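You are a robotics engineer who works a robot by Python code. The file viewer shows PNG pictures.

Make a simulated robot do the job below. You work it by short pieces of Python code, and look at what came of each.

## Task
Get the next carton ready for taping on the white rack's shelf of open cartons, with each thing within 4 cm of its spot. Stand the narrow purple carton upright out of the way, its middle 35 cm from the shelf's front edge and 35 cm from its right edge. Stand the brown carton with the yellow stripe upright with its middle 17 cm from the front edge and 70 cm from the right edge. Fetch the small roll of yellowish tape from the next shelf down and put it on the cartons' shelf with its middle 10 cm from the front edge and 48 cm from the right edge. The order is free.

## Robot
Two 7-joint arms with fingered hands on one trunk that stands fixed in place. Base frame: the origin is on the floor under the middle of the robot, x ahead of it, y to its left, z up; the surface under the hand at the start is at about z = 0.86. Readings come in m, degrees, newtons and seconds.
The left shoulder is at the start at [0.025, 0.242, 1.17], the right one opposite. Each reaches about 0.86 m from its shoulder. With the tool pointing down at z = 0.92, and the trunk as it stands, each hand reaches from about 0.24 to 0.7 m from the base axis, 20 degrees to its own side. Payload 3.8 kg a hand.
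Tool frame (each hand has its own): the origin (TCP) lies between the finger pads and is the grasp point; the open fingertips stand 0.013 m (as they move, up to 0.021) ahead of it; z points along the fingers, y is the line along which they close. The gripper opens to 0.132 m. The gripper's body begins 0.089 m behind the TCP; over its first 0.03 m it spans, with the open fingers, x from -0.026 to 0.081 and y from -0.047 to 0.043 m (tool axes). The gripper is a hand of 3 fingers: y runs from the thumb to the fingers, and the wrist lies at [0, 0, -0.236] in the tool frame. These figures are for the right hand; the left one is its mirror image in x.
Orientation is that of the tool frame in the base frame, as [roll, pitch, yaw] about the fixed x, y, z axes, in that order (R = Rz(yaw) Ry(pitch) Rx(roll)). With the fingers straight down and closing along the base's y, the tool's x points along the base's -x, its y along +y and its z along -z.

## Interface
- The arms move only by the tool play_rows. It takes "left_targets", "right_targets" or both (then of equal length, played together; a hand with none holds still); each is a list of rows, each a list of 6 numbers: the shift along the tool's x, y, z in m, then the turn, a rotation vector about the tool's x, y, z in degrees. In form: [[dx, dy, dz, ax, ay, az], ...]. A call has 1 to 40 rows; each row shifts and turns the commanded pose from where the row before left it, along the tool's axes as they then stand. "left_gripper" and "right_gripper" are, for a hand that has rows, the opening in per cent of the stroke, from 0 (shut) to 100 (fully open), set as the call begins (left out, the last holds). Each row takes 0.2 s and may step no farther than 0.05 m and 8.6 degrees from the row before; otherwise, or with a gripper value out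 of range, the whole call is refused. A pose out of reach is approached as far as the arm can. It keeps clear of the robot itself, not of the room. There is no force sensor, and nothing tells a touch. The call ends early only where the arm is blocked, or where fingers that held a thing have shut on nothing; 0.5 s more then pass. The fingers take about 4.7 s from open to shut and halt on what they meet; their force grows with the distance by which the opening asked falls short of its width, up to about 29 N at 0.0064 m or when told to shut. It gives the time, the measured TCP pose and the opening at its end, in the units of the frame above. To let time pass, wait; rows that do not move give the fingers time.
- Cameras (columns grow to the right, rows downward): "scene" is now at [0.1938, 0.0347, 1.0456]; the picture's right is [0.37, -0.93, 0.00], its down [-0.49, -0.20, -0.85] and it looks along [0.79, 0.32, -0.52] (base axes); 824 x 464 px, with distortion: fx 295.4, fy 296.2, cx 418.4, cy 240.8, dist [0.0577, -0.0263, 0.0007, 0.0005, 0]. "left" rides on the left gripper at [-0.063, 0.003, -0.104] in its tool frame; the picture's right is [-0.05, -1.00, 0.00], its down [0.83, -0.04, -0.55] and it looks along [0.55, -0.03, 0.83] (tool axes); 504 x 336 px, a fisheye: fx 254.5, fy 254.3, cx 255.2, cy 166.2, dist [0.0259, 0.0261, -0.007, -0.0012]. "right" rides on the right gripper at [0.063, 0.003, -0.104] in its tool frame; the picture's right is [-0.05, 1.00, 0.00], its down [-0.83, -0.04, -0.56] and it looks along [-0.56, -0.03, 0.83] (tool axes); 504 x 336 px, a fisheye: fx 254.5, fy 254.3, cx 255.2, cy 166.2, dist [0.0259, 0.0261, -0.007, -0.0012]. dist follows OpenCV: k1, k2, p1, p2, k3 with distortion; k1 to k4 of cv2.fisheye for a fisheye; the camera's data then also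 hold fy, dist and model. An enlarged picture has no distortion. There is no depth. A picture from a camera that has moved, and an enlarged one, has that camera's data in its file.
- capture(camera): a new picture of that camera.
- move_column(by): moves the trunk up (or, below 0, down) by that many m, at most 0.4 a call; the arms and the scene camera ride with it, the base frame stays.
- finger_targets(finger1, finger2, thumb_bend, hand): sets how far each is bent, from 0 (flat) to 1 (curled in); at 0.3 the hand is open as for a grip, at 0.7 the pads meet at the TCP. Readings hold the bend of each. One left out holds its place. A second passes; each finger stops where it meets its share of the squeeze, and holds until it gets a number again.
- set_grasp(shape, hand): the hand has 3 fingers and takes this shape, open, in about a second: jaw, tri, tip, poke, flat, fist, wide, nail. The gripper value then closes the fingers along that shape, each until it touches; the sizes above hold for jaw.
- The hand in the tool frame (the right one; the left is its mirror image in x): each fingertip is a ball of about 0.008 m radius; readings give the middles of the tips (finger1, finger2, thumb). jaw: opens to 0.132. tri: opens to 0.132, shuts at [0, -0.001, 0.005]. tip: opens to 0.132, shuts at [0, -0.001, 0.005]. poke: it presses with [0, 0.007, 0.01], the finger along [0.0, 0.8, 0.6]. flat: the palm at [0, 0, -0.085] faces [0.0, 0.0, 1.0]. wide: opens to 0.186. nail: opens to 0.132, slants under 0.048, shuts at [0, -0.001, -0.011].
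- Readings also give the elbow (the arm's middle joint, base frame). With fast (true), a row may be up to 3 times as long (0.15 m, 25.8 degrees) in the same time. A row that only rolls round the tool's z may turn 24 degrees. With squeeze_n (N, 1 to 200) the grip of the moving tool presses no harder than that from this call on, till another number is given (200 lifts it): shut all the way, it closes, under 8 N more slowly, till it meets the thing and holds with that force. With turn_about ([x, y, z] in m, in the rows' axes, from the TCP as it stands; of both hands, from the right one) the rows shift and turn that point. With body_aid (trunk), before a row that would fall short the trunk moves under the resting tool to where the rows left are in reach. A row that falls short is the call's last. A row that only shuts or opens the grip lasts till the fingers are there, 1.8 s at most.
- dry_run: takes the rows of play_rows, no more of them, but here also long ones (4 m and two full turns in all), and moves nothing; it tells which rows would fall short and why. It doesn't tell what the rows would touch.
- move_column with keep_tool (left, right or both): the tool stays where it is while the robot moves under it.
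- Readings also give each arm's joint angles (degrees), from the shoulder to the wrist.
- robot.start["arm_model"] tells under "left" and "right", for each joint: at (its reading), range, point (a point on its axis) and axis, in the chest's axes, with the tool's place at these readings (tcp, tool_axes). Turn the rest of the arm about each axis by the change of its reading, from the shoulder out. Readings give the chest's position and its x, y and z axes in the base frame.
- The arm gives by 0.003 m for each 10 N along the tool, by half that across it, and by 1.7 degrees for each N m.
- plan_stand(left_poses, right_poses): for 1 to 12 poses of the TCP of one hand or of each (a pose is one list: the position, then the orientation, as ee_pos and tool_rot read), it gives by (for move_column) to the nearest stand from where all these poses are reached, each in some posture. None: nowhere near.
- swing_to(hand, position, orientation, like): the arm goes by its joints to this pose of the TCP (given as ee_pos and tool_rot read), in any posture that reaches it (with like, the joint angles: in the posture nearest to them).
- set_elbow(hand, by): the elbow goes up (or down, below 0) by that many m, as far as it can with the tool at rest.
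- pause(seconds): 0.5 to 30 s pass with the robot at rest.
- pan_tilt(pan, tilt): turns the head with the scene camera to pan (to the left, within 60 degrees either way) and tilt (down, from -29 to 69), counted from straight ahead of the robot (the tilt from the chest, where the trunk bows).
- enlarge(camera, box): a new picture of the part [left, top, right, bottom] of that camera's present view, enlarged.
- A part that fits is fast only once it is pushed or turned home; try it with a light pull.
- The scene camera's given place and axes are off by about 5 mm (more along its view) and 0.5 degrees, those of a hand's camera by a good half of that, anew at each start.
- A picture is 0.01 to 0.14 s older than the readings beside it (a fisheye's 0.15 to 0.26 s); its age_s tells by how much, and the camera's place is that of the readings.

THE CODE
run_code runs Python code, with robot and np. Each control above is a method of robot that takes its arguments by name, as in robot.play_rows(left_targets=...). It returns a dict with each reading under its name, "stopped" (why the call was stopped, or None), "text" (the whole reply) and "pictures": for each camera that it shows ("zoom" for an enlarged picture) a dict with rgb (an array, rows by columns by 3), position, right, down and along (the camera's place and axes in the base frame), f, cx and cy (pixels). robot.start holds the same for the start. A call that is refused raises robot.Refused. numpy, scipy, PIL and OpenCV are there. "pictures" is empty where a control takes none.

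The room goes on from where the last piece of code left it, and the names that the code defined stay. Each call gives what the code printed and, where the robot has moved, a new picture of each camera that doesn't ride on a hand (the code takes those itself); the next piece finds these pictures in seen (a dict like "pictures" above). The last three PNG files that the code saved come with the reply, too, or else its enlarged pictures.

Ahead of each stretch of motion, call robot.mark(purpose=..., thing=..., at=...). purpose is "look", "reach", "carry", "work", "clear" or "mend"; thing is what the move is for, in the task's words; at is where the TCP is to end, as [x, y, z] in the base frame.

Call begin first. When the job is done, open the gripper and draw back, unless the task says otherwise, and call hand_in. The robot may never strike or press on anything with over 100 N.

Request:
begin()

```text
The code runs in /workdir/runs/start0.
t: 0.0
left_ee_pos: [0.3305, 0.4802, 1.1023]
left_tool_rot: [179.9, 0.2, -179.9]
left_opening: 0.1322
left_shape: jaw
left_bend: [0.3, 0.3, 0.3]
left_fingertips: [[-0.0121, 0.0737, 0.0057], [0.0119, 0.0739, 0.0045], [-0.0001, -0.0754, 0.0038]]
left_joint angles: [32.4, 126.0, -21.2, 105.8, -56.1, 83.9, -79.7]
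left_elbow: [0.032, 0.5076, 1.3521]
right_ee_pos: [0.3693, 0.0368, 1.1789]
right_tool_rot: [179.9, 0.1, 179.9]
right_opening: 0.1316
right_shape: jaw
right_bend: [0.3, 0.3, 0.3]
right_fingertips: [[0.0121, 0.0743, 0.0055], [-0.0119, 0.0737, 0.0056], [0.0002, -0.0751, 0.0041]]
right_joint angles: [157.4, 34.2, -116.2, 89.5, -28.4, 74.4, 150.9]
right_elbow: [0.2153, -0.2123, 1.47]
trunk travel left (down, up): [-0.468, 0.013]
chest position: [-0.0049, 0.0002, 1.1734]
chest axes: [[0.9827, -0.0002, -0.1853], [0.0002, 1.0, 0.0], [0.1853, 0.0, 0.9827]]
head pan, tilt: [22.0, 31.7]
at 0 s; pictures: scene
```

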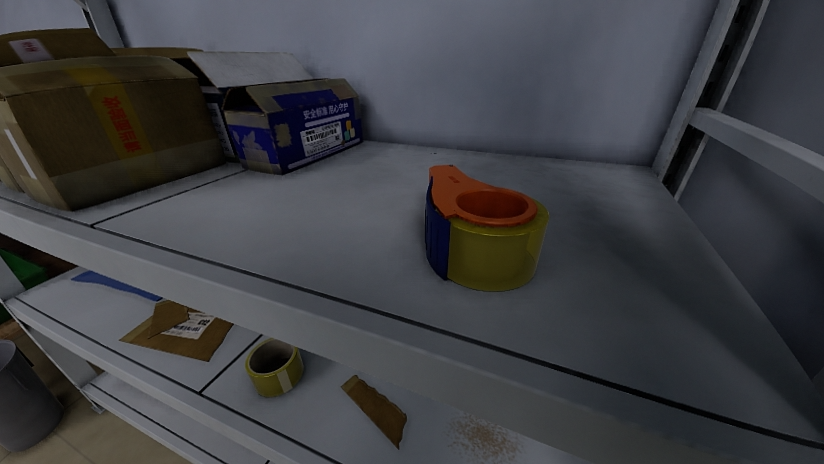

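```python
import os
print(os.getcwd()); print(robot.start.keys())
print(robot.start['arm_model'])
from PIL import Image
def save(p,name,scale=1):
    im=Image.fromarray(np.asarray(p['rgb']).astype(np.uint8))
    if scale!=1: im=im.resize((int(im.width*scale),int(im.height*scale)),Image.LANCZOS)
    im.save(name)
S0=robot.start['pictures']['scene']
print({k:v for k,v in S0.items() if k!='rgb'})
L0=robot.capture(camera='left')['pictures']['left']
R0=robot.capture(camera='right')['pictures']['right']
print({k:v for k,v in L0.items() if k!='rgb'})
print({k:v for k,v in R0.items() if k!='rgb'})
save(S0,'s0.png',2);save(L0,'l0.png',2);save(R0,'r0.png',2)
```

```text
/workdir/runs/start0
dict_keys(['stopped', 'text', 't', 'left_ee_pos', 'left_tool_rot', 'left_opening', 'left_shape', 'left_bend', 'left_fingertips', 'left_joint angles', 'left_elbow', 'right_ee_pos', 'right_tool_rot', 'right_opening', 'right_shape', 'right_bend', 'right_fingertips', 'right_joint angles', 'right_elbow', 'trunk travel left (down, up)', 'chest position', 'chest axes', 'head pan, tilt', 'pictures', 'arm_model'])
{'left': {'at': [32.39, 126.02, -21.24, 105.75, -56.06, 83.91, -79.71], 'range': [[-66.0, 170.0], [-23.0, 147.0], [-147.0, 147.0], [2.0, 144.0], [-164.0, 164.0], [-115.0, 115.0], [-172.0, 172.0]], 'point': [[0.02, 0.1739, 0.0], [0.0309, 0.242, 0.003], [0.0142, 0.3216, 0.0553], [0.0039, 0.509, 0.1841], [0.1002, 0.5161, 0.2089], [0.2988, 0.4805, 0.225], [0.3091, 0.4805, 0.171]], 'axis': [[0.0, -0.9553, -0.2955], [0.8444, -0.1583, 0.5117], [0.1729, -0.8237, -0.5401], [0.1667, 0.5649, -0.8082], [-0.9812, 0.1758, -0.0795], [0.1736, 0.9843, 0.0328], [-0.1876, 0.0004, 0.9822]], 'slides': [False, False, False, False, False, False, False], 'tcp': [0.3431, 0.4805, -0.0071], 'tool_axes': [[-0.9822, -0.002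, -0.1876], [-0.0019, 1.0, -0.0007], [0.1876, -0.0004, -0.9822]]}, 'right': {'at': [157.4, 34.24, -116.15, 89.5, -28.35, 74.42, 150.91], 'range': [[-66.0, 170.0], [-23.0, 147.0], [-147.0, 147.0], [2.0, 144.0], [-164.0, 164.0], [-115.0, 115.0], [-172.0, 172.0]], 'point': [[0.02, -0.1739, 0.0], [0.0278, -0.2313, 0.0375], [0.0634, -0.2332, 0.1274], [0.1613, -0.2127, 0.3318], [0.2207, -0.1333, 0.3427], [0.3242, 0.037, 0.3073], [0.3344, 0.037, 0.2532]], 'axis': [[0.0, -0.9553, 0.2955], [0.9232, -0.1136, -0.3672], [0.3674, -0.0194, 0.9299], [-0.779, 0.5397, 0.3191], [0.5112, 0.8414, -0.1751], [-0.858, 0.4877, -0.1615], [0.186, 0.0017, -0.9826]], 'slides': [False, False, False, False, False, False, False], 'tcp': [0.3682, 0.0374, 0.075], 'tool_axes': [[-0.9826, 0.0016, -0.186], [0.0013, 1.0, 0.002], [0.186, 0.0017, -0.9826]]}}
{'position': array([0.1938, 0.0347, 1.0456]), 'right': array([ 0.3747, -0.9272,  0.    ]), 'down': array([-0.4866, -0.1967, -0.8512]), 'along': array([ 0.7892,  0.3189, -0.5249]), 'f': 295.4, 'cx': 418.4, 'cy': 240.8, 'fy': 296.2, 'dist': array([ 0.0577, -0.0263,  0.0007,  0.0005,  0.    ]), 'model': 'radial', 'age_s': 0.033}
{'position': array([0.3914, 0.4835, 1.2065]), 'right': array([ 5.340e-02, -9.986e-01, -5.000e-04]), 'down': array([-0.8313, -0.0447,  0.5541]), 'along': array([-0.5532, -0.0291, -0.8325]), 'f': 254.5, 'cx': 255.2, 'cy': 166.2, 'fy': 254.3, 'dist': array([ 0.0259,  0.0261, -0.007 , -0.0012]), 'model': 'fisheye', 'age_s': 0.228}
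{'position': array([0.3073, 0.0403, 1.2815]), 'right': array([0.0548, 0.9985, 0.0026]), 'down': array([ 0.8306, -0.047 ,  0.5549]), 'along': array([ 0.5542, -0.0282, -0.8319]), 'f': 254.5, 'cx': 255.2, 'cy': 166.2, 'fy': 254.3, 'dist': array([ 0.0259,  0.0261, -0.007 , -0.0012]), 'model': 'fisheye', 'age_s': 0.219}
at 0 s; pictures: s0.png, l0.png, r0.png
```

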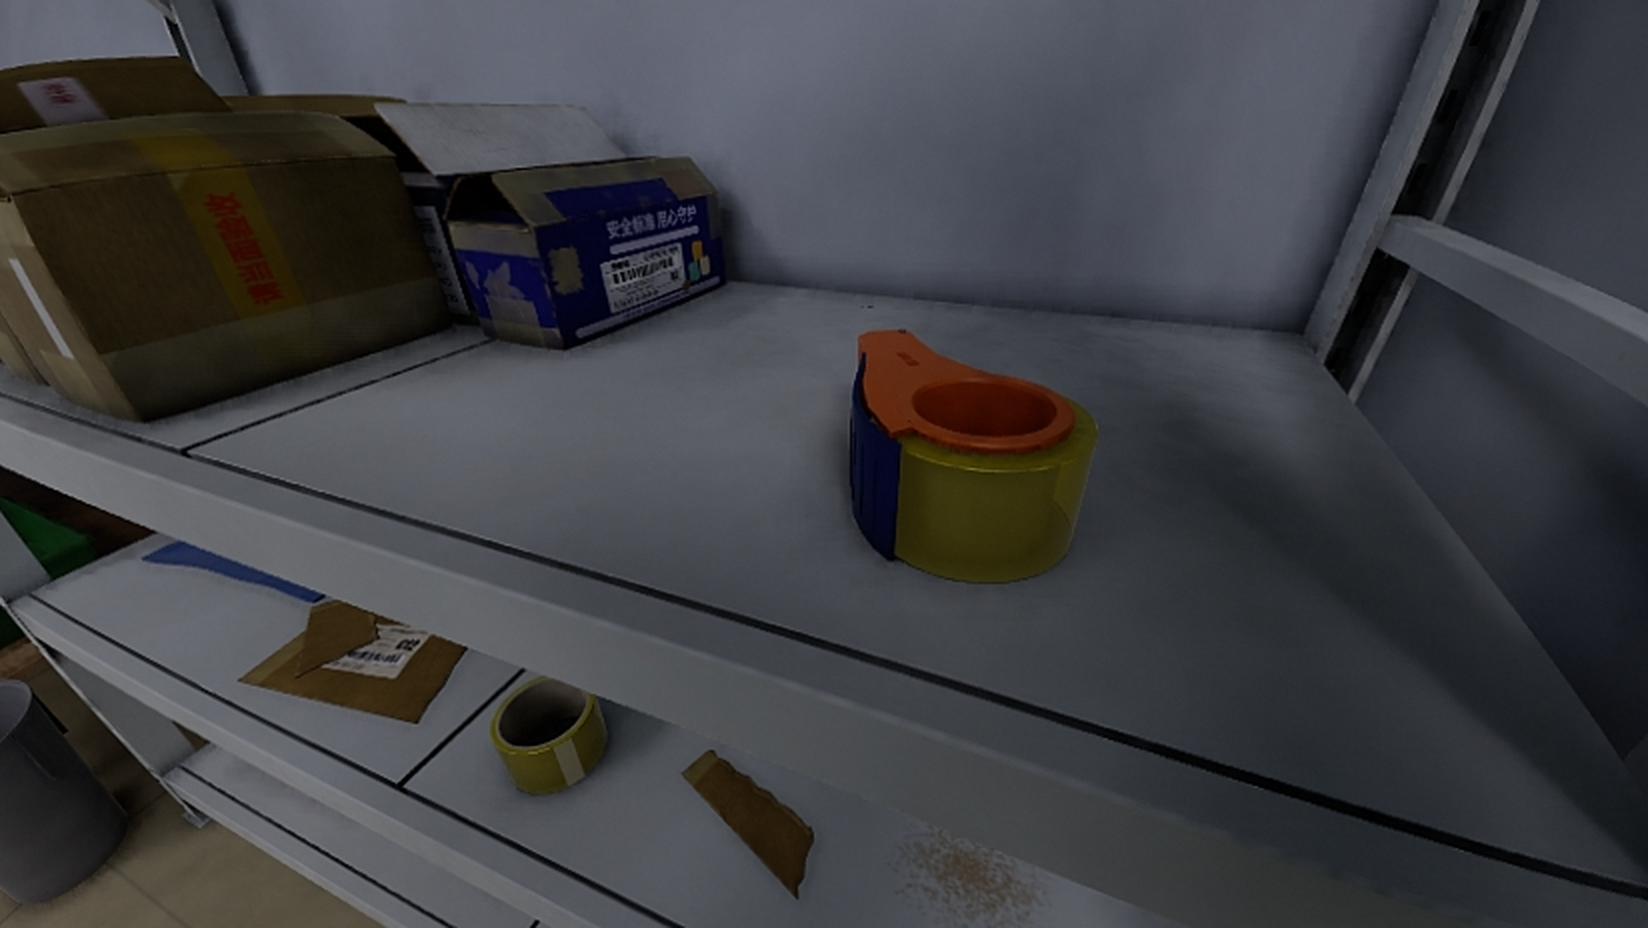

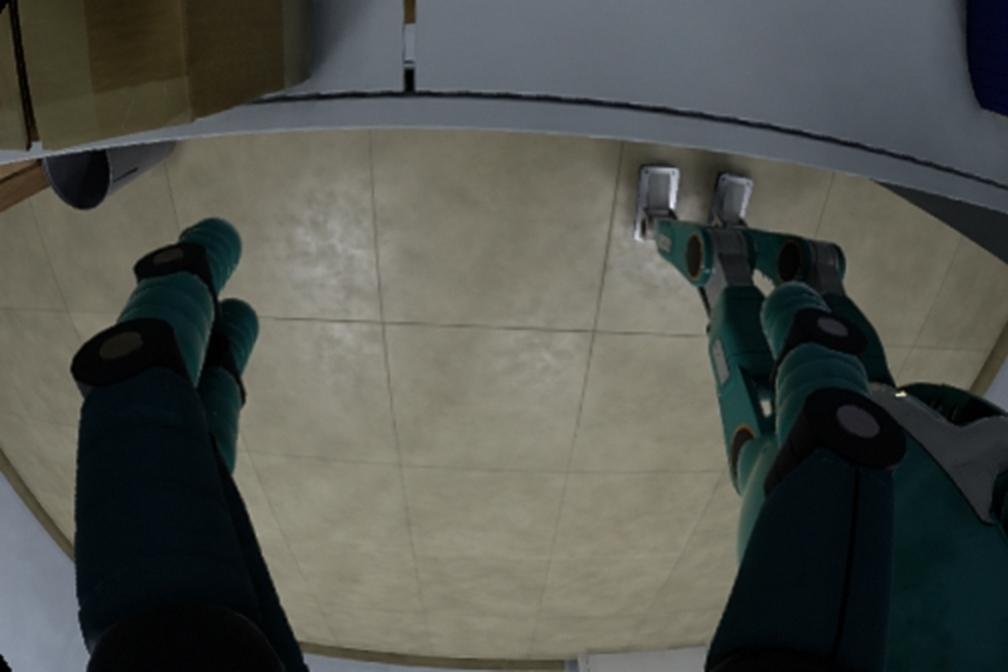

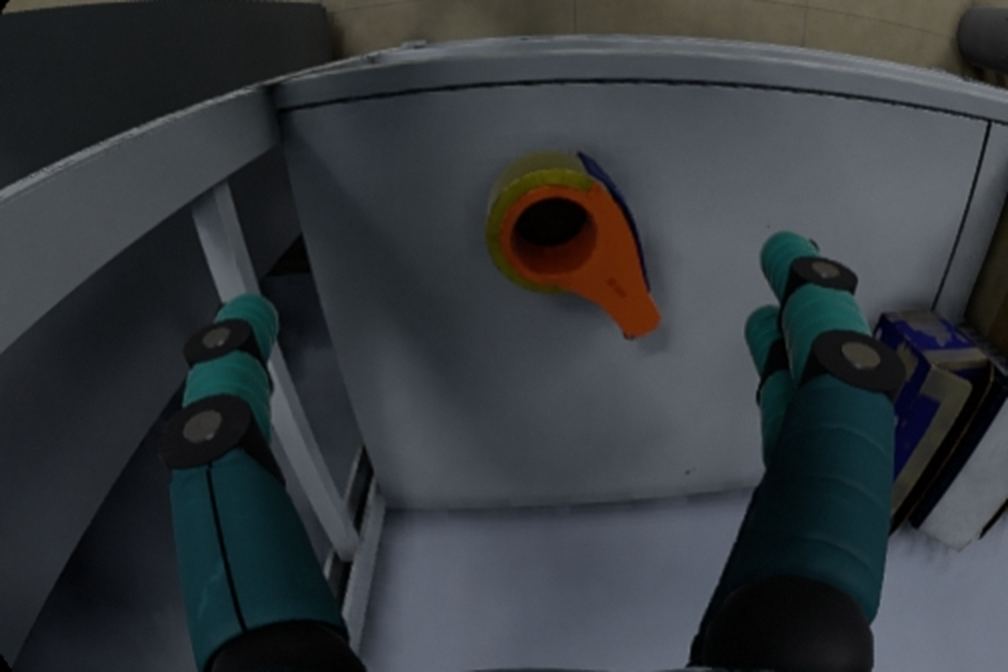

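```python
import cv2
from scipy.spatial.transform import Rotation as Rot
np.set_printoptions(precision=4,suppress=True)
def K(p): return np.array([[p['f'],0,p['cx']],[0,p.get('fy',p['f']),p['cy']],[0,0,1.]])
def ray(p,u,v):
    pt=np.array([[[u,v]]],float)
    m=p.get('model')
    if m=='fisheye': n=cv2.fisheye.undistortPoints(pt,K(p),np.array(p['dist'],float))[0,0]
    elif m=='radial': n=cv2.undistortPointsIter(pt,K(p),np.array(p['dist'],float),None,None,(3,100,1e-9))[0,0]
    else: n=[(u-p['cx'])/p['f'],(v-p['cy'])/p.get('fy',p['f'])]
    d=np.array(p['right'])*n[0]+np.array(p['down'])*n[1]+np.array(p['along'])
    return np.array(p['position'],float),d/np.linalg.norm(d)
def hit(p,u,v,val,ax=2):
    o,d=ray(p,u,v); return o+d*(val-o[ax])/d[ax]
def proj(p,P):
    P=np.atleast_2d(np.array(P,float))-np.array(p['position'])
    c=np.stack([P@np.array(p['right']),P@np.array(p['down']),P@np.array(p['along'])],1)
    m=p.get('model')
    if m=='fisheye':
        r=np.hypot(c[:,0],c[:,1]);th=np.arctan2(r,c[:,2]);k=p['dist']
        td=th*(1+k[0]*th**2+k[1]*th**4+k[2]*th**6+k[3]*th**8)
        return np.stack([p['cx']+p['f']*td*c[:,0]/r,p['cy']+p['fy']*td*c[:,1]/r],1)
    if m=='radial':
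        return cv2.projectPoints(c,np.zeros(3),np.zeros(3),K(p),np.array(p['dist'],float))[0][:,0]
    return np.stack([p['cx']+p['f']*c[:,0]/c[:,2],p['cy']+p.get('fy',p['f'])*c[:,1]/c[:,2]],1)
def tri(*obs):
    A=np.zeros((3,3));b=np.zeros(3);rs=[]
    for p,u,v in obs:
        o,d=ray(p,u,v);M=np.eye(3)-np.outer(d,d);A+=M;b+=M@o;rs.append((o,M))
    P=np.linalg.solve(A,b)
    return P,[round(float(np.linalg.norm(M@(P-o))),4) for o,M in rs]
print('T junction',tri((S0,186/2,453/2),(L0,409/2,93/2),(R0,990/2,121/2)))
print('speck',tri((S0,870/2,307/2),(R0,688/2,472/2)))
print('back right',tri((S0,1303/2,334/2),(R0,387/2,507/2)))
print('disp tip',tri((S0,903/2,331/2),(R0,629/2,336/2)))
for n,(u,v) in dict(T=(186,453),g1=(800,635),g2=(1640,888),br=(1303,334),r1=(1355,405),r2=(1640,775),b1=(730,281),pFR=(565,349),pFL=(487,338),pBR=(726,283),bFR=(142,421),bBR=(453,326)).items():
    print(n,hit(S0,u/2,v/2,0.86))
for n,(u,v) in dict(gr=(280,111),g=(640,81),T=(990,121),br=(387,507),r=(320,300),fe=(640,55),fe2=(640,37)).items():
    print(n,hit(R0,u/2,v/2,0.86))
for n,(u,v) in dict(T=(409,93),fe=(409,128),fe2=(800,160),fe3=(100,147)).items():
    print(n,hit(L0,u/2,v/2,0.86))
```

```text
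T junction (array([0.351 , 0.5473, 0.8569]), [0.0026, 0.0038, 0.0022])
speck (array([0.8142, 0.2452, 0.8665]), [0.0009, 0.0009])
back right (array([ 0.8571, -0.1567,  0.8691]), [0.0003, 0.0003])
disp tip (array([0.5503, 0.1312, 0.9301]), [0.0025, 0.0025])
T [0.3515 0.5405 0.86  ]
g1 [0.3535 0.1159 0.86  ]
g2 [ 0.3552 -0.1465  0.86  ]
br [ 0.8915 -0.167   0.86  ]
r1 [ 0.7138 -0.1637  0.86  ]
r2 [ 0.4019 -0.1674  0.86  ]
b1 [0.8826 0.4637 0.86  ]
pFR [0.5945 0.4671 0.86  ]
pFL [0.59   0.5566 0.86  ]
pBR [0.8712 0.4629 0.86  ]
bFR [0.3667 0.6254 0.86  ]
bBR [0.6045 0.618  0.86  ]
gr [ 0.3512 -0.157   0.86  ]
g [0.3506 0.1437 0.86  ]
T [0.3513 0.5405 0.86  ]
br [ 0.8693 -0.1608  0.86  ]
r [ 0.5386 -0.1612  0.86  ]
fe [0.3292 0.1433 0.86  ]
fe2 [0.3145 0.1432 0.86  ]
T [0.348  0.5487 0.86  ]
fe [0.3238 0.5489 0.86  ]
fe2 [0.3276 0.2633 0.86  ]
fe3 [0.3242 0.8143 0.86  ]
at 0 s; pictures: none, as the robot has not moved
```

```python
robot.mark(purpose='look',thing='the cartons and the room above the shelf',at=[0.3305,0.4802,1.1023])
r=robot.pan_tilt(pan=42,tilt=2)
print(r['text'])
S1=r['pictures'].get('scene') or robot.capture(camera='scene')['pictures']['scene']
def gam(p,g=0.65):
    q=dict(p);q['rgb']=(255*(np.asarray(p['rgb'])/255.)**g).astype(np.uint8);return q
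save(gam(S1),'s1.png',2)
print({k:v for k,v in S1.items() if k!='rgb'})
```

```text
t: 1.4
left_ee_pos: [0.3304, 0.4803, 1.1023]
left_tool_rot: [179.9, 0.2, -179.9]
left_opening: 0.1322
left_shape: jaw
left_bend: [0.3, 0.3, 0.3]
left_fingertips: [[-0.0121, 0.0737, 0.0057], [0.0119, 0.0739, 0.0045], [-0.0001, -0.0754, 0.0038]]
left_joint angles: [32.4, 126.0, -21.2, 105.8, -56.1, 83.9, -79.7]
left_elbow: [0.032, 0.5076, 1.3521]
right_ee_pos: [0.3693, 0.0369, 1.1789]
right_tool_rot: [179.9, 0.1, 179.9]
right_opening: 0.1316
right_shape: jaw
right_bend: [0.3, 0.3, 0.3]
right_fingertips: [[0.0121, 0.0743, 0.0055], [-0.0119, 0.0737, 0.0056], [0.0002, -0.0751, 0.0041]]
right_joint angles: [157.4, 34.2, -116.2, 89.5, -28.4, 74.4, 150.9]
right_elbow: [0.2153, -0.2123, 1.47]
trunk travel left (down, up): [-0.468, 0.013]
chest position: [-0.0049, 0.0002, 1.1734]
chest axes: [[0.9827, 0.0, -0.1853], [0.0, 1.0, 0.0], [0.1853, 0.0, 0.9827]]
head pan, tilt: [41.9, 1.9]
{'position': array([0.178 , 0.063 , 1.0952]), 'right': array([ 0.6681, -0.7441,  0.    ]), 'down': array([-0.0248, -0.0222, -0.9994]), 'along': array([ 0.7437,  0.6677, -0.0333]), 'f': 295.4, 'cx': 418.4, 'cy': 240.8, 'fy': 296.2, 'dist': array([ 0.0577, -0.0263,  0.0007,  0.0005,  0.    ]), 'model': 'radial', 'age_s': 0.045}
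at 1 s; pictures: scene, s1.png
```

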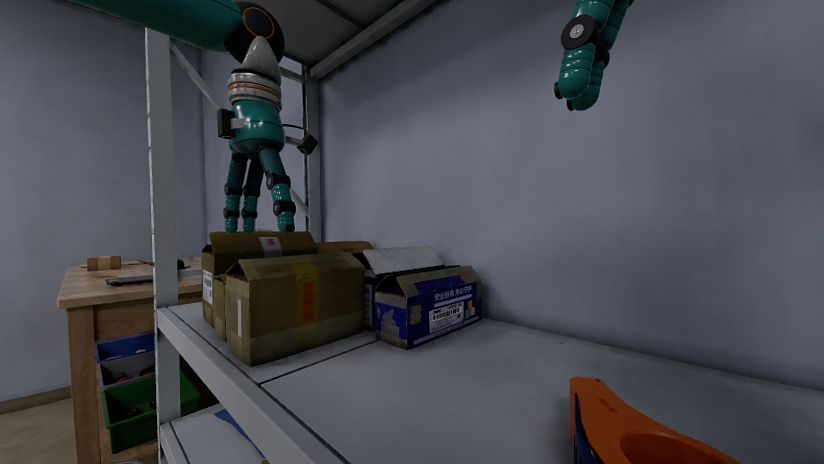

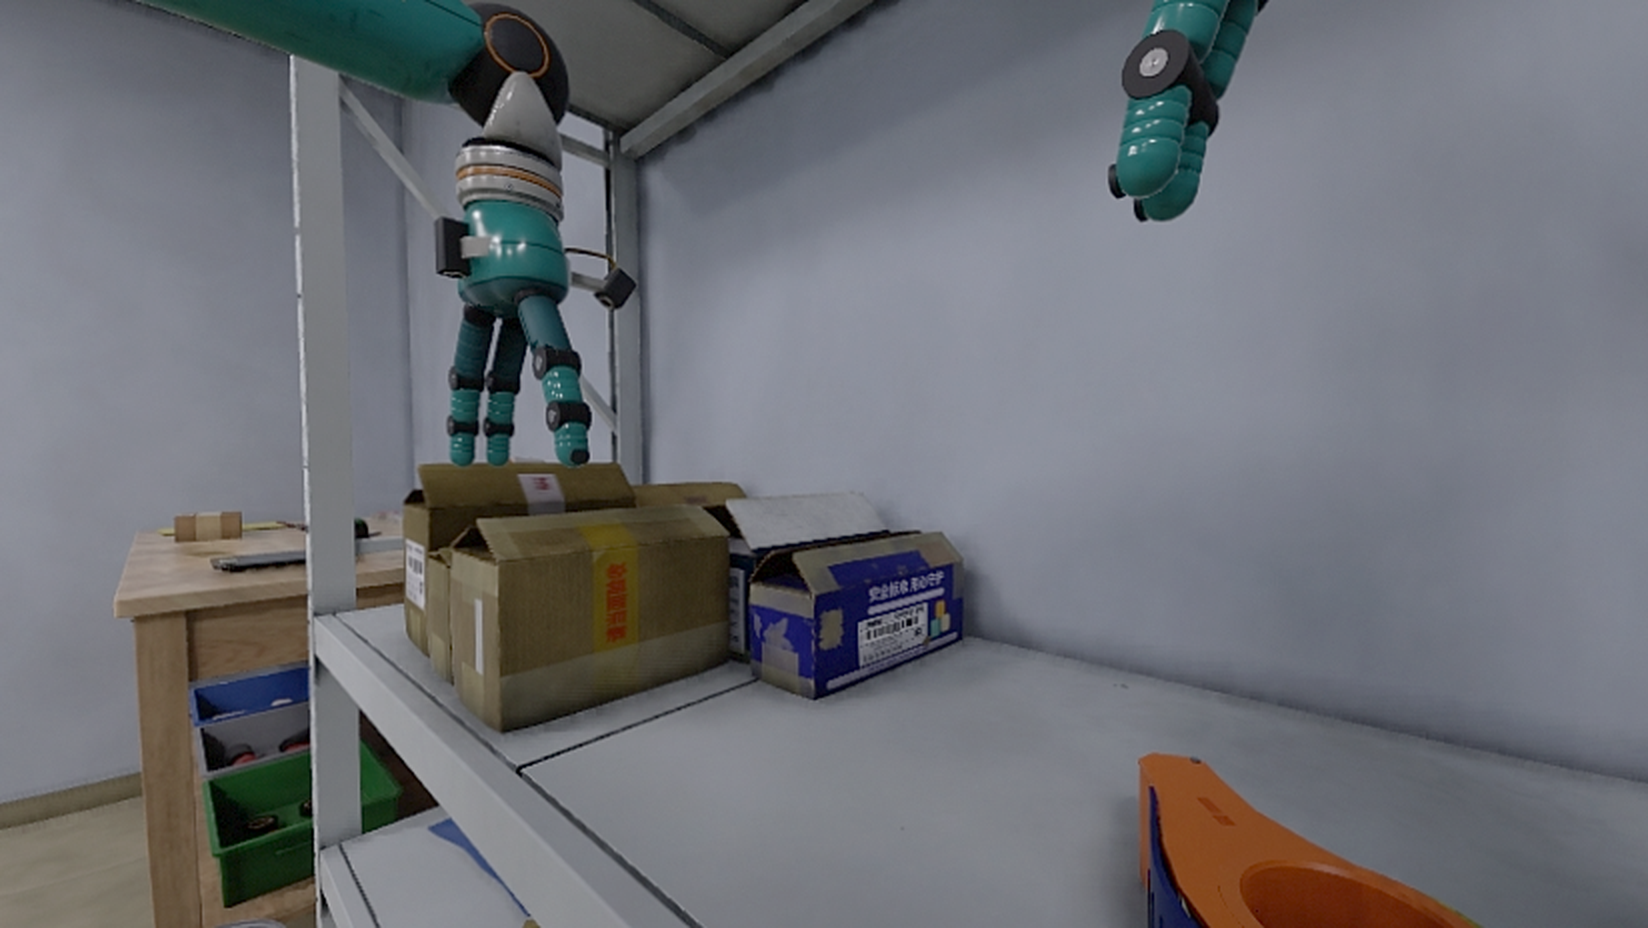

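```python
def zoom(cam,box,name,g=0.6):
    z=robot.enlarge(camera=cam,box=box)['pictures']['zoom'];save(gam(z,g),name);print(name,z['rgb'].shape,z['f'],z['cx'],z['cy'],z.get('model'));return z
Z1=zoom('scene',[190,220,380,380],'z1.png')
Z2=zoom('scene',[345,235,495,360],'z2.png')
```

```text
z1.png (460, 824, 3) 860.8 792.4 60.4 None
z2.png (460, 824, 3) 1100.2 406.2 21.3 None
at 1 s; pictures: z1.png, z2.png
```

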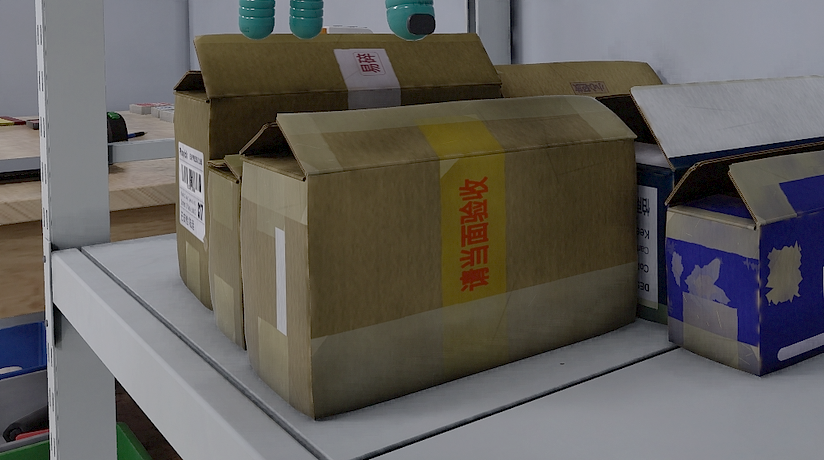

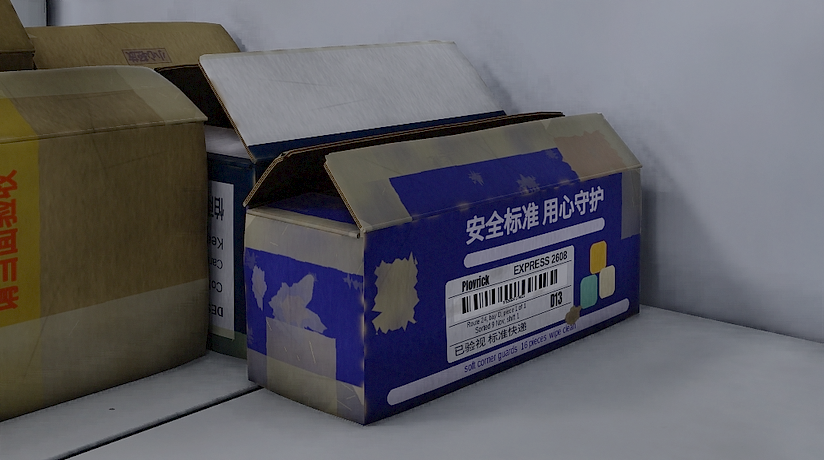

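```python
ZS=0.862
def top(p,u,v,B):
    o,d=ray(p,u,v);t=np.dot(B[:2]-o[:2],d[:2])/np.dot(d[:2],d[:2]);return o+t*d
print('tri pFR',tri((S0,565/2,349/2),(Z2,364,425)))
print('tri pBR',tri((S0,726/2,283/2),(Z2,639,312)))
print('tri bFR',tri((S0,142/2,421/2),(Z1,315,420)))
print('tri T',tri((S0,186/2,453/2),(S1,519/2,770/2)))
for n,p,b,t in [('pFR',Z2,(364,425),(363,232)),('pFL',Z2,(248,379),(246,208)),('pBR',Z2,(639,312),(641,167)),('bFR',Z1,(315,420),(307,175)),('bFL',Z1,(247,357),(242,157)),('bBR',Z1,(636,321),(637,138)),('bBR2',Z2,(207,354),(206,119)),
  ('n1FR',Z1,(245,350),(240,178)),('n1FL',Z1,(214,320),(209,161)),('n2FR',Z1,(212,313),(209,98)),('n2FL',Z1,(180,277),(175,90)),('dk',Z2,(246,360),(250,162)),('dk2',Z2,(209,350),(207,152))]:
    B=hit(p,*b,ZS);print(n,B,top(p,*t,B))
print('purple flap R',hit(Z2,326,155,0.592,0),'flap L',hit(Z2,283,153,0.592,0))
print('brown flap R',hit(Z1,277,114,0.367,0),'flap L',hit(Z1,266,124,0.367,0))
print('white flap',hit(Z2,200,55,0.62,0))
print('n2 flap',hit(Z1,194,36,0.36,0))
print('post',hit(Z1,55,251,ZS),hit(Z1,110,243,ZS))
for uv in [(622,140),(622,153),(810,2),(870,2)]:
    print('upper beam',hit(S1,uv[0]/2,uv[1]/2,0.865,0))
print('front edge',hit(S1,650/2,927/2,ZS),hit(S1,315/2,618/2,ZS))
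Z3=zoom('scene',[190,255,260,370],'z3.png')
Z4=zoom('scene',[230,360,420,464],'z4.png')
```

```text
tri pFR (array([0.5964, 0.4691, 0.8591]), [0.0, 0.0])
tri pBR (array([0.8632, 0.4571, 0.8627]), [0.0007, 0.0007])
tri bFR (array([0.3622, 0.6082, 0.8656]), [0.0005, 0.0005])
tri T (array([0.3605, 0.5677, 0.8502]), [0.0005, 0.0005])
pFR [0.5913 0.4641 0.862 ] [0.591  0.4644 0.965 ]
pFL [0.5943 0.5626 0.862 ] [0.5938 0.563  0.9638]
pBR [0.8669 0.4585 0.862 ] [0.8673 0.458  0.9659]
bFR [0.3657 0.6171 0.862 ] [0.364  0.6176 1.0101]
bFL [0.3706 0.7617 0.862 ] [0.3701 0.7618 1.0061]
bBR [0.6049 0.6158 0.862 ] [0.6062 0.6148 1.0101]
bBR2 [0.6056 0.6161 0.862 ] [0.6058 0.6159 1.011 ]
n1FR [0.3739 0.7783 0.862 ] [0.3732 0.7785 0.9888]
n1FL [0.3782 0.8719 0.862 ] [0.3773 0.8721 0.9913]
n2FR [0.3822 0.8934 0.862 ] [0.3834 0.8931 1.0407]
n2FL [0.3927 1.0387 0.862 ] [0.3923 1.0388 1.0402]
dk [0.6149 0.5891 0.862 ] [0.6172 0.5871 0.9856]
dk2 [0.6112 0.6212 0.862 ] [0.6108 0.6215 0.989 ]
purple flap R [0.592  0.4933 1.0026] flap L [0.592  0.5283 1.0001]
brown flap R [0.367  0.6772 1.0424] flap L [0.367  0.6987 1.0344]
white flap [0.62   0.6401 1.0495]
n2 flap [0.36   0.8337 1.092 ]
post [0.3299 1.254  0.862 ] [0.3765 1.2541 0.862 ]
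upper beam [0.865  1.3142 1.7994]
upper beam [0.865  1.3155 1.7724]
upper beam [0.865  0.7359 1.8039]
upper beam [0.865  0.6168 1.7452]
front edge [0.3364 0.3316 0.862 ] [0.3273 1.2468 0.862 ]
z3.png (460, 824, 3) 1208.9 1186.1 -56.1 None
z4.png (460, 824, 3) 1311.1 817.1 -509.4 None
at 1 s; pictures: z3.png, z4.png
```

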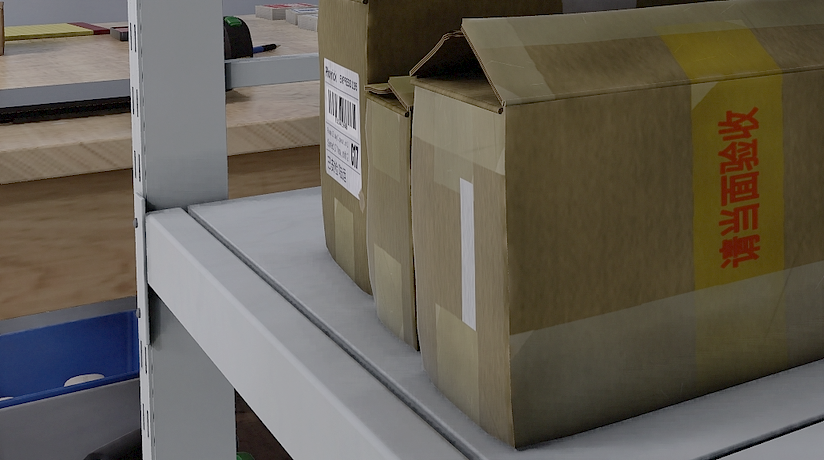

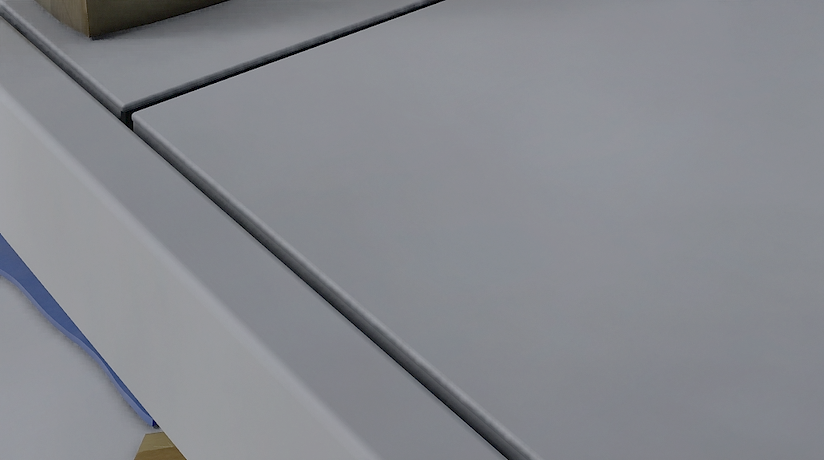

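```python
print('lower T',hit(S0,398/2,786/2,0.543,1),hit(S0,398/2,786/2,0.351,0))
print('lower seam far',hit(S0,523/2,670/2,0.543,1))
print('lower left corner',hit(S0,30/2,595/2,1.25,1))
print('beam bottom',hit(S0,600/2,697/2,0.325,0),hit(S0,1000/2,858/2,0.325,0))
print('cabinet',hit(R0,325/2,5/2,0),hit(R0,0,8/2,-0.3,1))
def crop(p,box,name,s=8,g=0.6):
    im=Image.fromarray(gam(p,g)['rgb']).crop(box);im=im.resize((im.width*s,im.height*s),Image.BICUBIC);im.save(name)
crop(S0,(225,320,325,410),'c1.png',10)
crop(S0,(400,150,570,305),'c2.png',6)
crop(R0,(230,60,350,180),'c3.png',8)
```

```text
lower T [0.3512 0.543  0.5036] [0.351  0.5423 0.5043]
lower seam far [0.4965 0.543  0.5036]
lower left corner [0.348  1.25   0.5019]
beam bottom [0.325  0.2075 0.8123] [0.325  0.0227 0.8105]
cabinet [ 0.1949 -0.3945  0.    ] [ 0.2145 -0.3     0.9954]
at 1 s; pictures: c1.png, c2.png, c3.png
```

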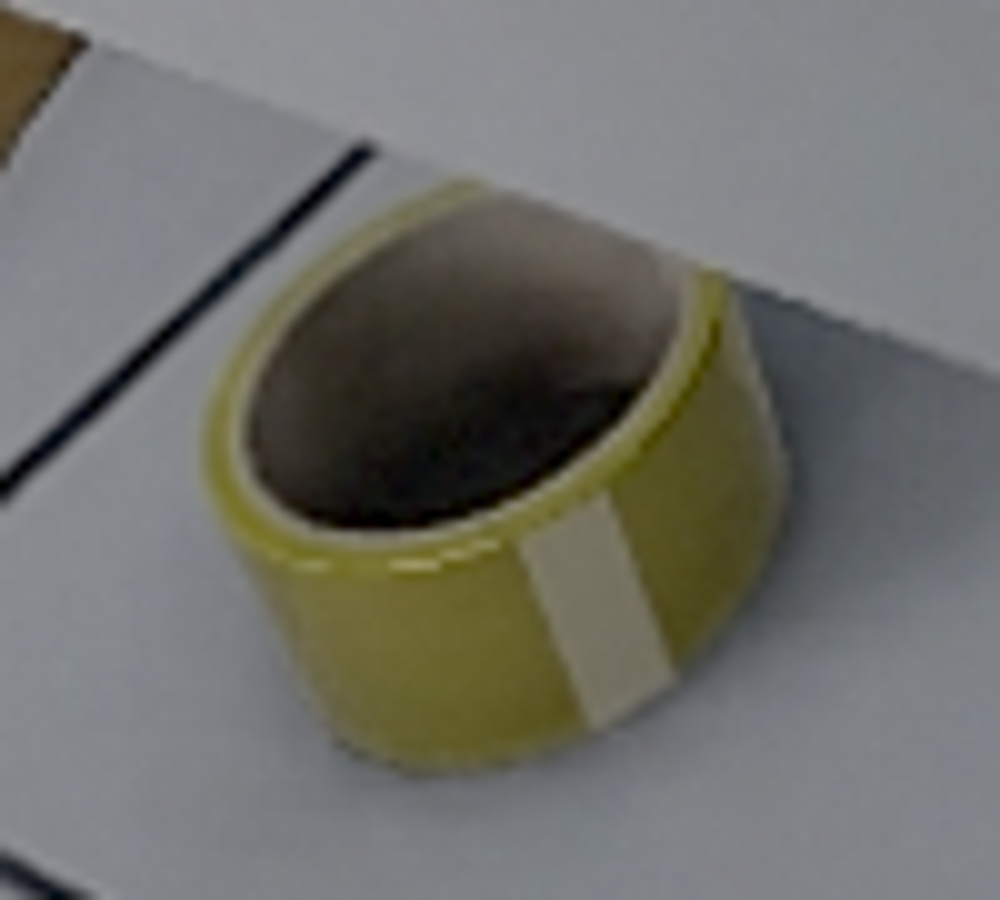

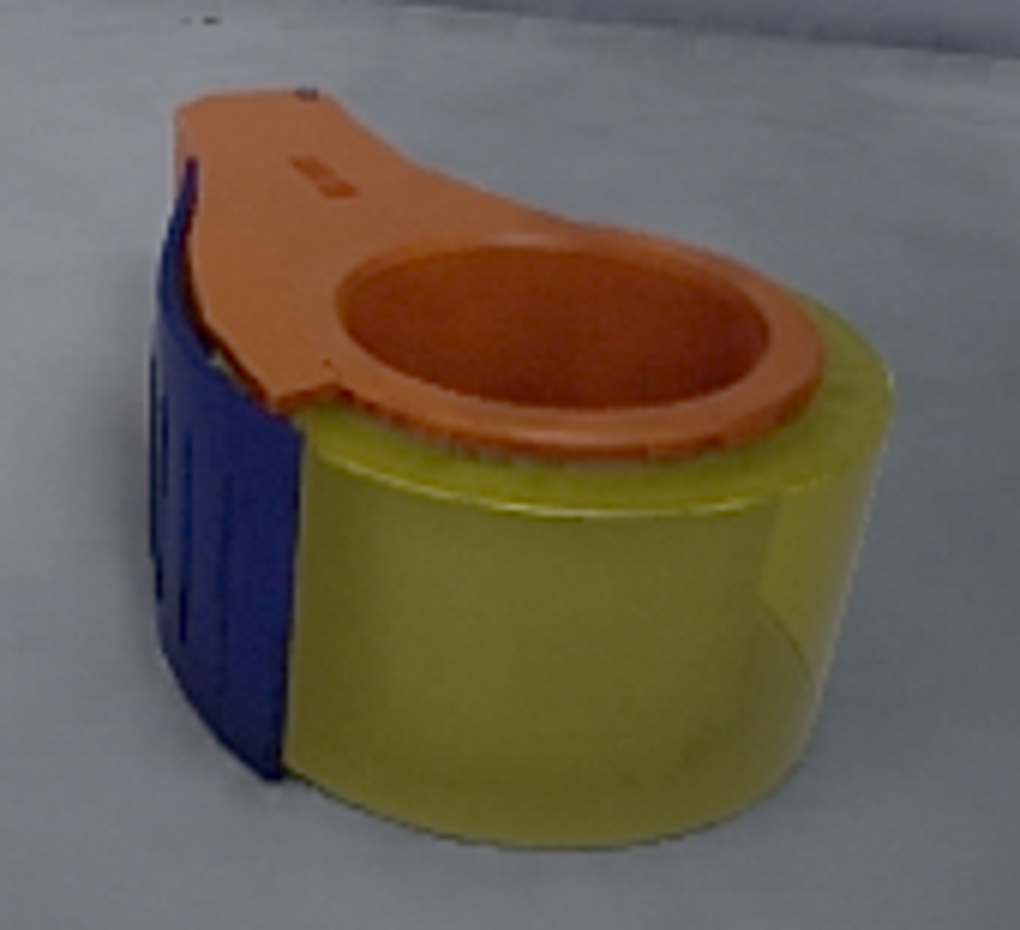

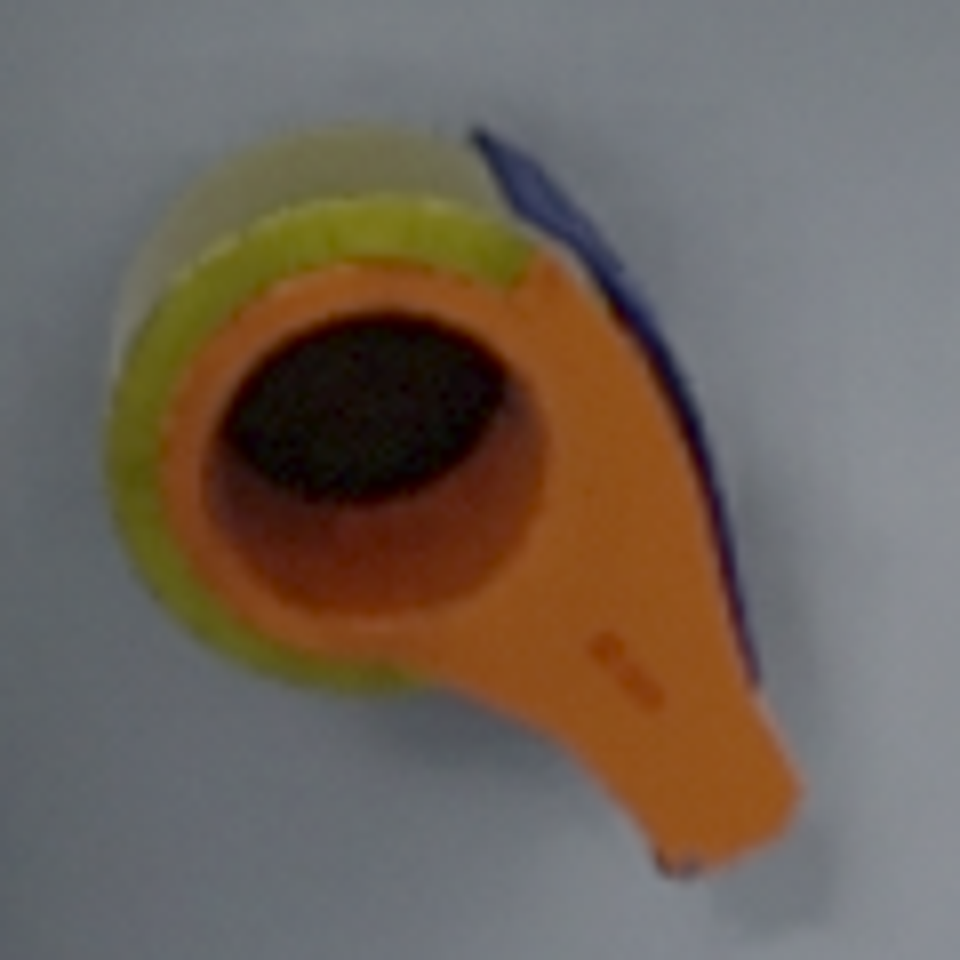

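```python
ZL=0.504
c1=lambda u,v:(225+u/10-0.5,320+v/10-0.5)
B=hit(S0,*c1(597,730),ZL);T=top(S0,*c1(520,543),B);print(B,T)
def circ(P):
    P=np.array(P);A=np.c_[2*P[:,:2],np.ones(len(P))];s=np.linalg.lstsq(A,(P[:,:2]**2).sum(1),rcond=None)[0];return s[:2],np.sqrt(s[2]+s[0]**2+s[1]**2)
print('top',circ([hit(S0,*c1(u,v),T[2]) for u,v in [(460,178),(340,240),(250,330),(200,440),(225,520),(320,572),(420,570),(520,540),(610,485),(700,370),(728,290)]]))
print('bot',circ([hit(S0,*c1(u,v),ZL) for u,v in [(335,735),(440,772),(530,760),(597,730),(680,680),(760,570),(790,480)]]))
c3=lambda u,v:(230+u/8-0.5,60+v/8-0.5)
c2=lambda u,v:(400+u/6-0.5,150+v/6-0.5)
print(tri((S0,*c2(305,93)),(R0,*c3(678,868)),(S1,1196/2,761/2)))
print(tri((S0,*c2(322,177)),(R0,*c3(627,672)),(S1,1217/2,811/2)))
for uv in [(690,878),(770,850),(803,790),(760,690),(720,490),(660,340),(105,450),(370,195)]:
    print(hit(R0,*c3(*uv),0.933))
AM=robot.start['arm_model']
def fk(q,st,hand='left'):
    m=AM[hand];Rm=np.eye(3);t=np.zeros(3);pts=[]
    for i in range(7):
        a=np.array(m['axis'][i]);a/=np.linalg.norm(a);p=np.array(m['point'][i])
        pts.append(Rm@p+t)
        Ri=Rot.from_rotvec(a*np.radians(q[i]-m['at'][i])).as_matrix()
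        t=t+Rm@(p-Ri@p);Rm=Rm@Ri
    C=np.array(st['chest axes']).T;c=np.array(st['chest position'])
    return C@(Rm@np.array(m['tcp'])+t)+c, C@Rm@np.array(m['tool_axes']).T,np.array([C@p+c for p in pts])
ST=r
P,Rm,pts=fk(ST['left_joint angles'],ST);print(P,Rm,pts)
print(np.linalg.norm(pts[3]-pts[1]),np.linalg.norm(pts[5]-pts[3]))
def rpy(R): return [float(x) for x in Rot.from_matrix(R).as_euler('xyz',degrees=True)]
def Rof(e): return Rot.from_euler('xyz',e,degrees=True).as_matrix()
RD=np.diag([-1.,1,-1])
def ori(pitch,yaw=0,side=0,roll=0):
    # pitch: fingers lean forward from straight down; side: fingers lean to the left
    return Rot.from_euler('z',yaw,degrees=True).as_matrix()@Rot.from_euler('x',side,degrees=True).as_matrix()@Rot.from_euler('y',-pitch,degrees=True).as_matrix()@RD@Rot.from_euler('z',roll,degrees=True).as_matrix()
print(ori(45))
for x in (0.70,0.73):
  for pt in (30,40,50,60):
    a=robot.plan_stand(left_poses=[[x,0.51,0.94]+rpy(ori(pt))]);print(x,pt,a['text'][:200])
```

```text
[0.4092 0.395  0.504 ] [0.4085 0.3954 0.5609]
top (array([0.4357, 0.4336]), np.float64(0.04550263728517221))
bot (array([0.4345, 0.4313]), np.float64(0.04469579242173419))
(array([0.5492, 0.1323, 0.9318]), [0.0027, 0.0045, 0.0023])
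(array([0.5016, 0.116 , 0.9322]), [0.0017, 0.002, 0.0015])
[0.5514 0.1303 0.933 ]
[0.5453 0.1472 0.933 ]
[0.5306 0.1529 0.933 ]
[0.5064 0.1414 0.933 ]
[0.4624 0.13   0.933 ]
[0.4321 0.117  0.933 ]
[0.4493 0.0149 0.933 ]
[0.4033 0.0646 0.933 ]
[0.3311 0.4805 1.1028] [[-1.     -0.0008  0.0028]
 [-0.0008  1.     -0.    ]
 [-0.0028  0.     -1.    ]] [[0.0148 0.1741 1.1697]
 [0.026  0.2422 1.1706]
 [0.0193 0.3218 1.2251]
 [0.0331 0.5092 1.3535]
 [0.1323 0.5162 1.3601]
 [0.3304 0.4804 1.3391]
 [0.3306 0.4804 1.2842]]
0.32375360807653375 0.2990889576118723
[[-0.7071  0.      0.7071]
 [ 0.      1.      0.    ]
 [-0.7071  0.     -0.7071]]
0.7 30 by: -0.1
0.7 40 by: -0.1
0.7 50 by: -0.1
0.7 60 by: -0.1
0.73 30 by: None
0.73 40 by: -0.1
0.73 50 by: -0.1
0.73 60 by: -0.1
at 1 s; pictures: scene
```

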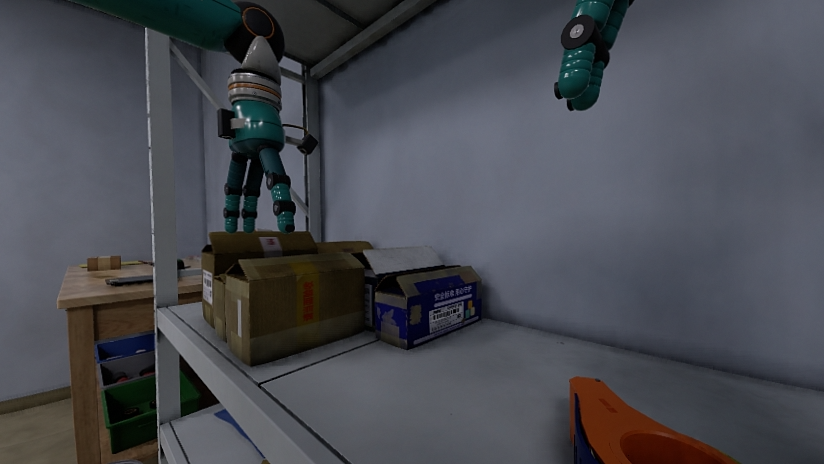

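```python
from scipy.spatial.transform import Slerp
def pose(st,hand='left'): return np.array(st[hand+'_ee_pos'],float),Rof(st[hand+'_tool_rot'])
def path(P0,R0_,wps,step=0.035,ang=6.0):
    out=[];P,R=np.array(P0,float),R0_
    for w in wps:
        P1,R1=np.array(w[0],float),w[1];s=w[2] if len(w)>2 else step
        rv=Rot.from_matrix(R.T@R1).as_rotvec()
        n=max(1,int(np.ceil(max(np.linalg.norm(P1-P)/s,np.degrees(np.linalg.norm(rv))/ang)-1e-9)))
        for i in range(1,n+1): out.append((P+(P1-P)*i/n,R@Rot.from_rotvec(rv*i/n).as_matrix()))
        P,R=P1,R1
    return out
def rows_of(P,R,ps):
    rows=[]
    for P1,R1 in ps:
        rows.append([float(x) for x in np.r_[R.T@(P1-P),Rot.from_matrix(R.T@R1).as_rotvec(degrees=True)]]);P,R=P1,R1
    return rows
CP,CR=pose(ST)
def dry(wps,**k):
    a=robot.dry_run(left_targets=rows_of(CP,CR,[(np.array(w[0],float),w[1]) for w in wps]));return a['text']
for x,pt in [(0.66,30),(0.68,30),(0.70,30),(0.68,35),(0.70,35),(0.70,60),(0.65,60)]:
    print(x,pt,dry([([x-0.05,0.51,1.08],ori(pt)),([x,0.51,0.95],ori(pt))]))
for pt in (0,15,25):
    print('brown',pt,dry([([0.47,0.69,1.1],ori(pt)),([0.485,0.69,0.995],ori(pt))]))
for pt in (45,60):
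    print('tape',pt,dry([([0.27,0.48,1.0],ori(15)),([0.27,0.45,0.7],ori(30)),([0.33,0.432,0.61],ori(pt)),([0.435,0.432,0.535],ori(pt))]))
print(robot.plan_stand(left_poses=[[0.70,0.51,0.95]+rpy(ori(30)),[0.485,0.69,0.995]+rpy(ori(10)),[0.435,0.432,0.535]+rpy(ori(45)),[0.425,0.317,0.895]+rpy(ori(45)),[0.65,0.2,0.95]+rpy(ori(30,-15))])['text'])
```

```text
0.66 30 every row is in reach
left fingertips at the last pose, as now bent (base frame): [[0.673, 0.584, 0.951], [0.652, 0.584, 0.939], [0.662, 0.435, 0.946]]
0.68 30 every row is in reach
left fingertips at the last pose, as now bent (base frame): [[0.693, 0.584, 0.951], [0.672, 0.584, 0.939], [0.682, 0.435, 0.946]]
0.7 30 every row is in reach
left fingertips at the last pose, as now bent (base frame): [[0.713, 0.584, 0.951], [0.692, 0.584, 0.939], [0.702, 0.435, 0.946]]
0.68 35 every row is in reach
left fingertips at the last pose, as now bent (base frame): [[0.692, 0.584, 0.952], [0.673, 0.584, 0.938], [0.682, 0.435, 0.946]]
0.7 35 every row is in reach
left fingertips at the last pose, as now bent (base frame): [[0.712, 0.584, 0.952], [0.693, 0.584, 0.938], [0.702, 0.435, 0.946]]
0.7 60 every row is in reach
left fingertips at the last pose, as now bent (base frame): [[0.71, 0.584, 0.957], [0.698, 0.584, 0.936], [0.703, 0.435, 0.948]]
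0.65 60 every row is in reach
left fingertips at the last pose, as now bent (base frame): [[0.66, 0.584, 0.957], [0.648, 0.584, 0.936], [0.653, 0.435, 0.948]]
brown 0 left hand would fall short: row 1, 2 (row 1: the arm is stretched; short by 0.022 m and 0.0 degrees; the last pose is in reach with the trunk moved by -0.05 m; with body_aid the robot looks for a place from which the rows are in reach)
left fingertips at the last pose, as now bent (base frame): [[0.497, 0.764, 0.989], [0.473, 0.764, 0.989], [0.485, 0.615, 0.99]]
brown 15 every row is in reach
left fingertips at the last pose, as now bent (base frame): [[0.498, 0.764, 0.992], [0.474, 0.764, 0.986], [0.486, 0.615, 0.991]]
brown 25 every row is in reach
left fingertips at the last pose, as now bent (base frame): [[0.498, 0.764, 0.995], [0.476, 0.764, 0.985], [0.486, 0.615, 0.991]]
tape 45 left hand would fall short: row 2, 3, 4 (row 2: joint 5 at its end (1 is at the shoulder); short by 0.102 m and 5.0 degrees; another posture of the arm reaches the last pose; with body_aid the robot looks for a place from which the rows are in reach)
left fingertips at the last pose, as now bent (base frame): [[0.446, 0.505, 0.54], [0.429, 0.505, 0.523], [0.437, 0.356, 0.532]]
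tape 60 left hand would fall short: row 2, 3, 4 (row 2: joint 5 at its end (1 is at the shoulder); short by 0.102 m and 5.0 degrees; another posture of the arm reaches the last pose; with body_aid the robot looks for a place from which the rows are in reach)
left fingertips at the last pose, as now bent (base frame): [[0.445, 0.505, 0.543], [0.433, 0.505, 0.522], [0.438, 0.356, 0.533]]
by: None
at 1 s; pictures: scene
```

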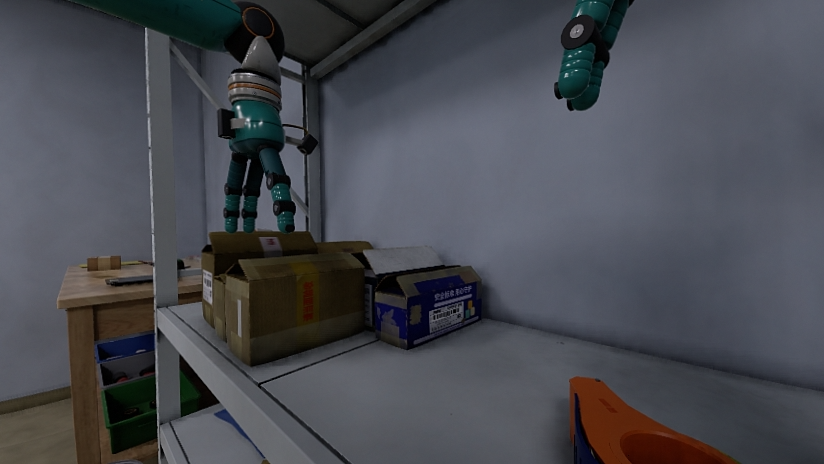

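```python
def brief(r):
    for k in ('stopped','t','left_ee_pos','left_tool_rot','left_opening','left_bend','left_fingertips','left_joint angles','left_elbow','chest position'):
        print(k,r.get(k))
def go(wps,grip=None,step=0.035,ang=6.0,**k):
    global CP,CR,ST
    ps=path(CP,CR,wps,step,ang);rows=rows_of(CP,CR,ps)
    if grip is not None:k['left_gripper']=grip
    r=robot.play_rows(left_targets=rows,**k);ST=r
    CP,CR=ps[-1]
    P,R=pose(r);e=np.linalg.norm(P-CP);ea=np.degrees(Rot.from_matrix(R.T@CR).magnitude())
    print(len(rows),'rows; err',round(e,4),round(ea,2));brief(r)
    if r['stopped'] or e>0.01: print(r['text'])
    return r
def cap(cam,name,g=0.65,s=2):
    p=robot.capture(camera=cam)['pictures'][cam];save(gam(p,g),name,s);return p
print(dry([([0.65,0.511,1.05],ori(32)),([0.705,0.511,0.948],ori(32)),([0.695,0.50,0.975],ori(32)),([0.66,0.2,0.975],ori(32,-15)),([0.655,0.2,0.948],ori(32,-15))]))
robot.mark(purpose='reach',thing='the narrow purple carton',at=[0.705,0.511,0.948])
r=go([([0.52,0.50,1.10],ori(22)),([0.65,0.511,1.05],ori(32))],grip=86,step=0.04)
L1=cap('left','l1.png');S2=cap('scene','s2.png')
```

```text
every row is in reach
left fingertips at the last pose, as now bent (base frame): [[0.686, 0.268, 0.95], [0.667, 0.273, 0.937], [0.637, 0.127, 0.945]]
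9 rows; err 0.0031 0.17
stopped None
t 3.9
left_ee_pos [0.647, 0.5109, 1.0507]
left_tool_rot [179.8, 32.0, 179.9]
left_opening 0.1132
left_bend [0.36, 0.36, 0.36]
left_fingertips [[-0.0114, 0.064, 0.0062], [0.012, 0.0644, 0.0053], [-0.0003, -0.0663, 0.004]]
left_joint angles [-67.0, 146.8, 55.1, 46.1, -42.9, 49.1, -102.2]
left_elbow [0.2342, 0.4418, 1.2797]
chest position [-0.0054, -0.0, 1.1735]
at 4 s; pictures: scene, l1.png, s2.png
```

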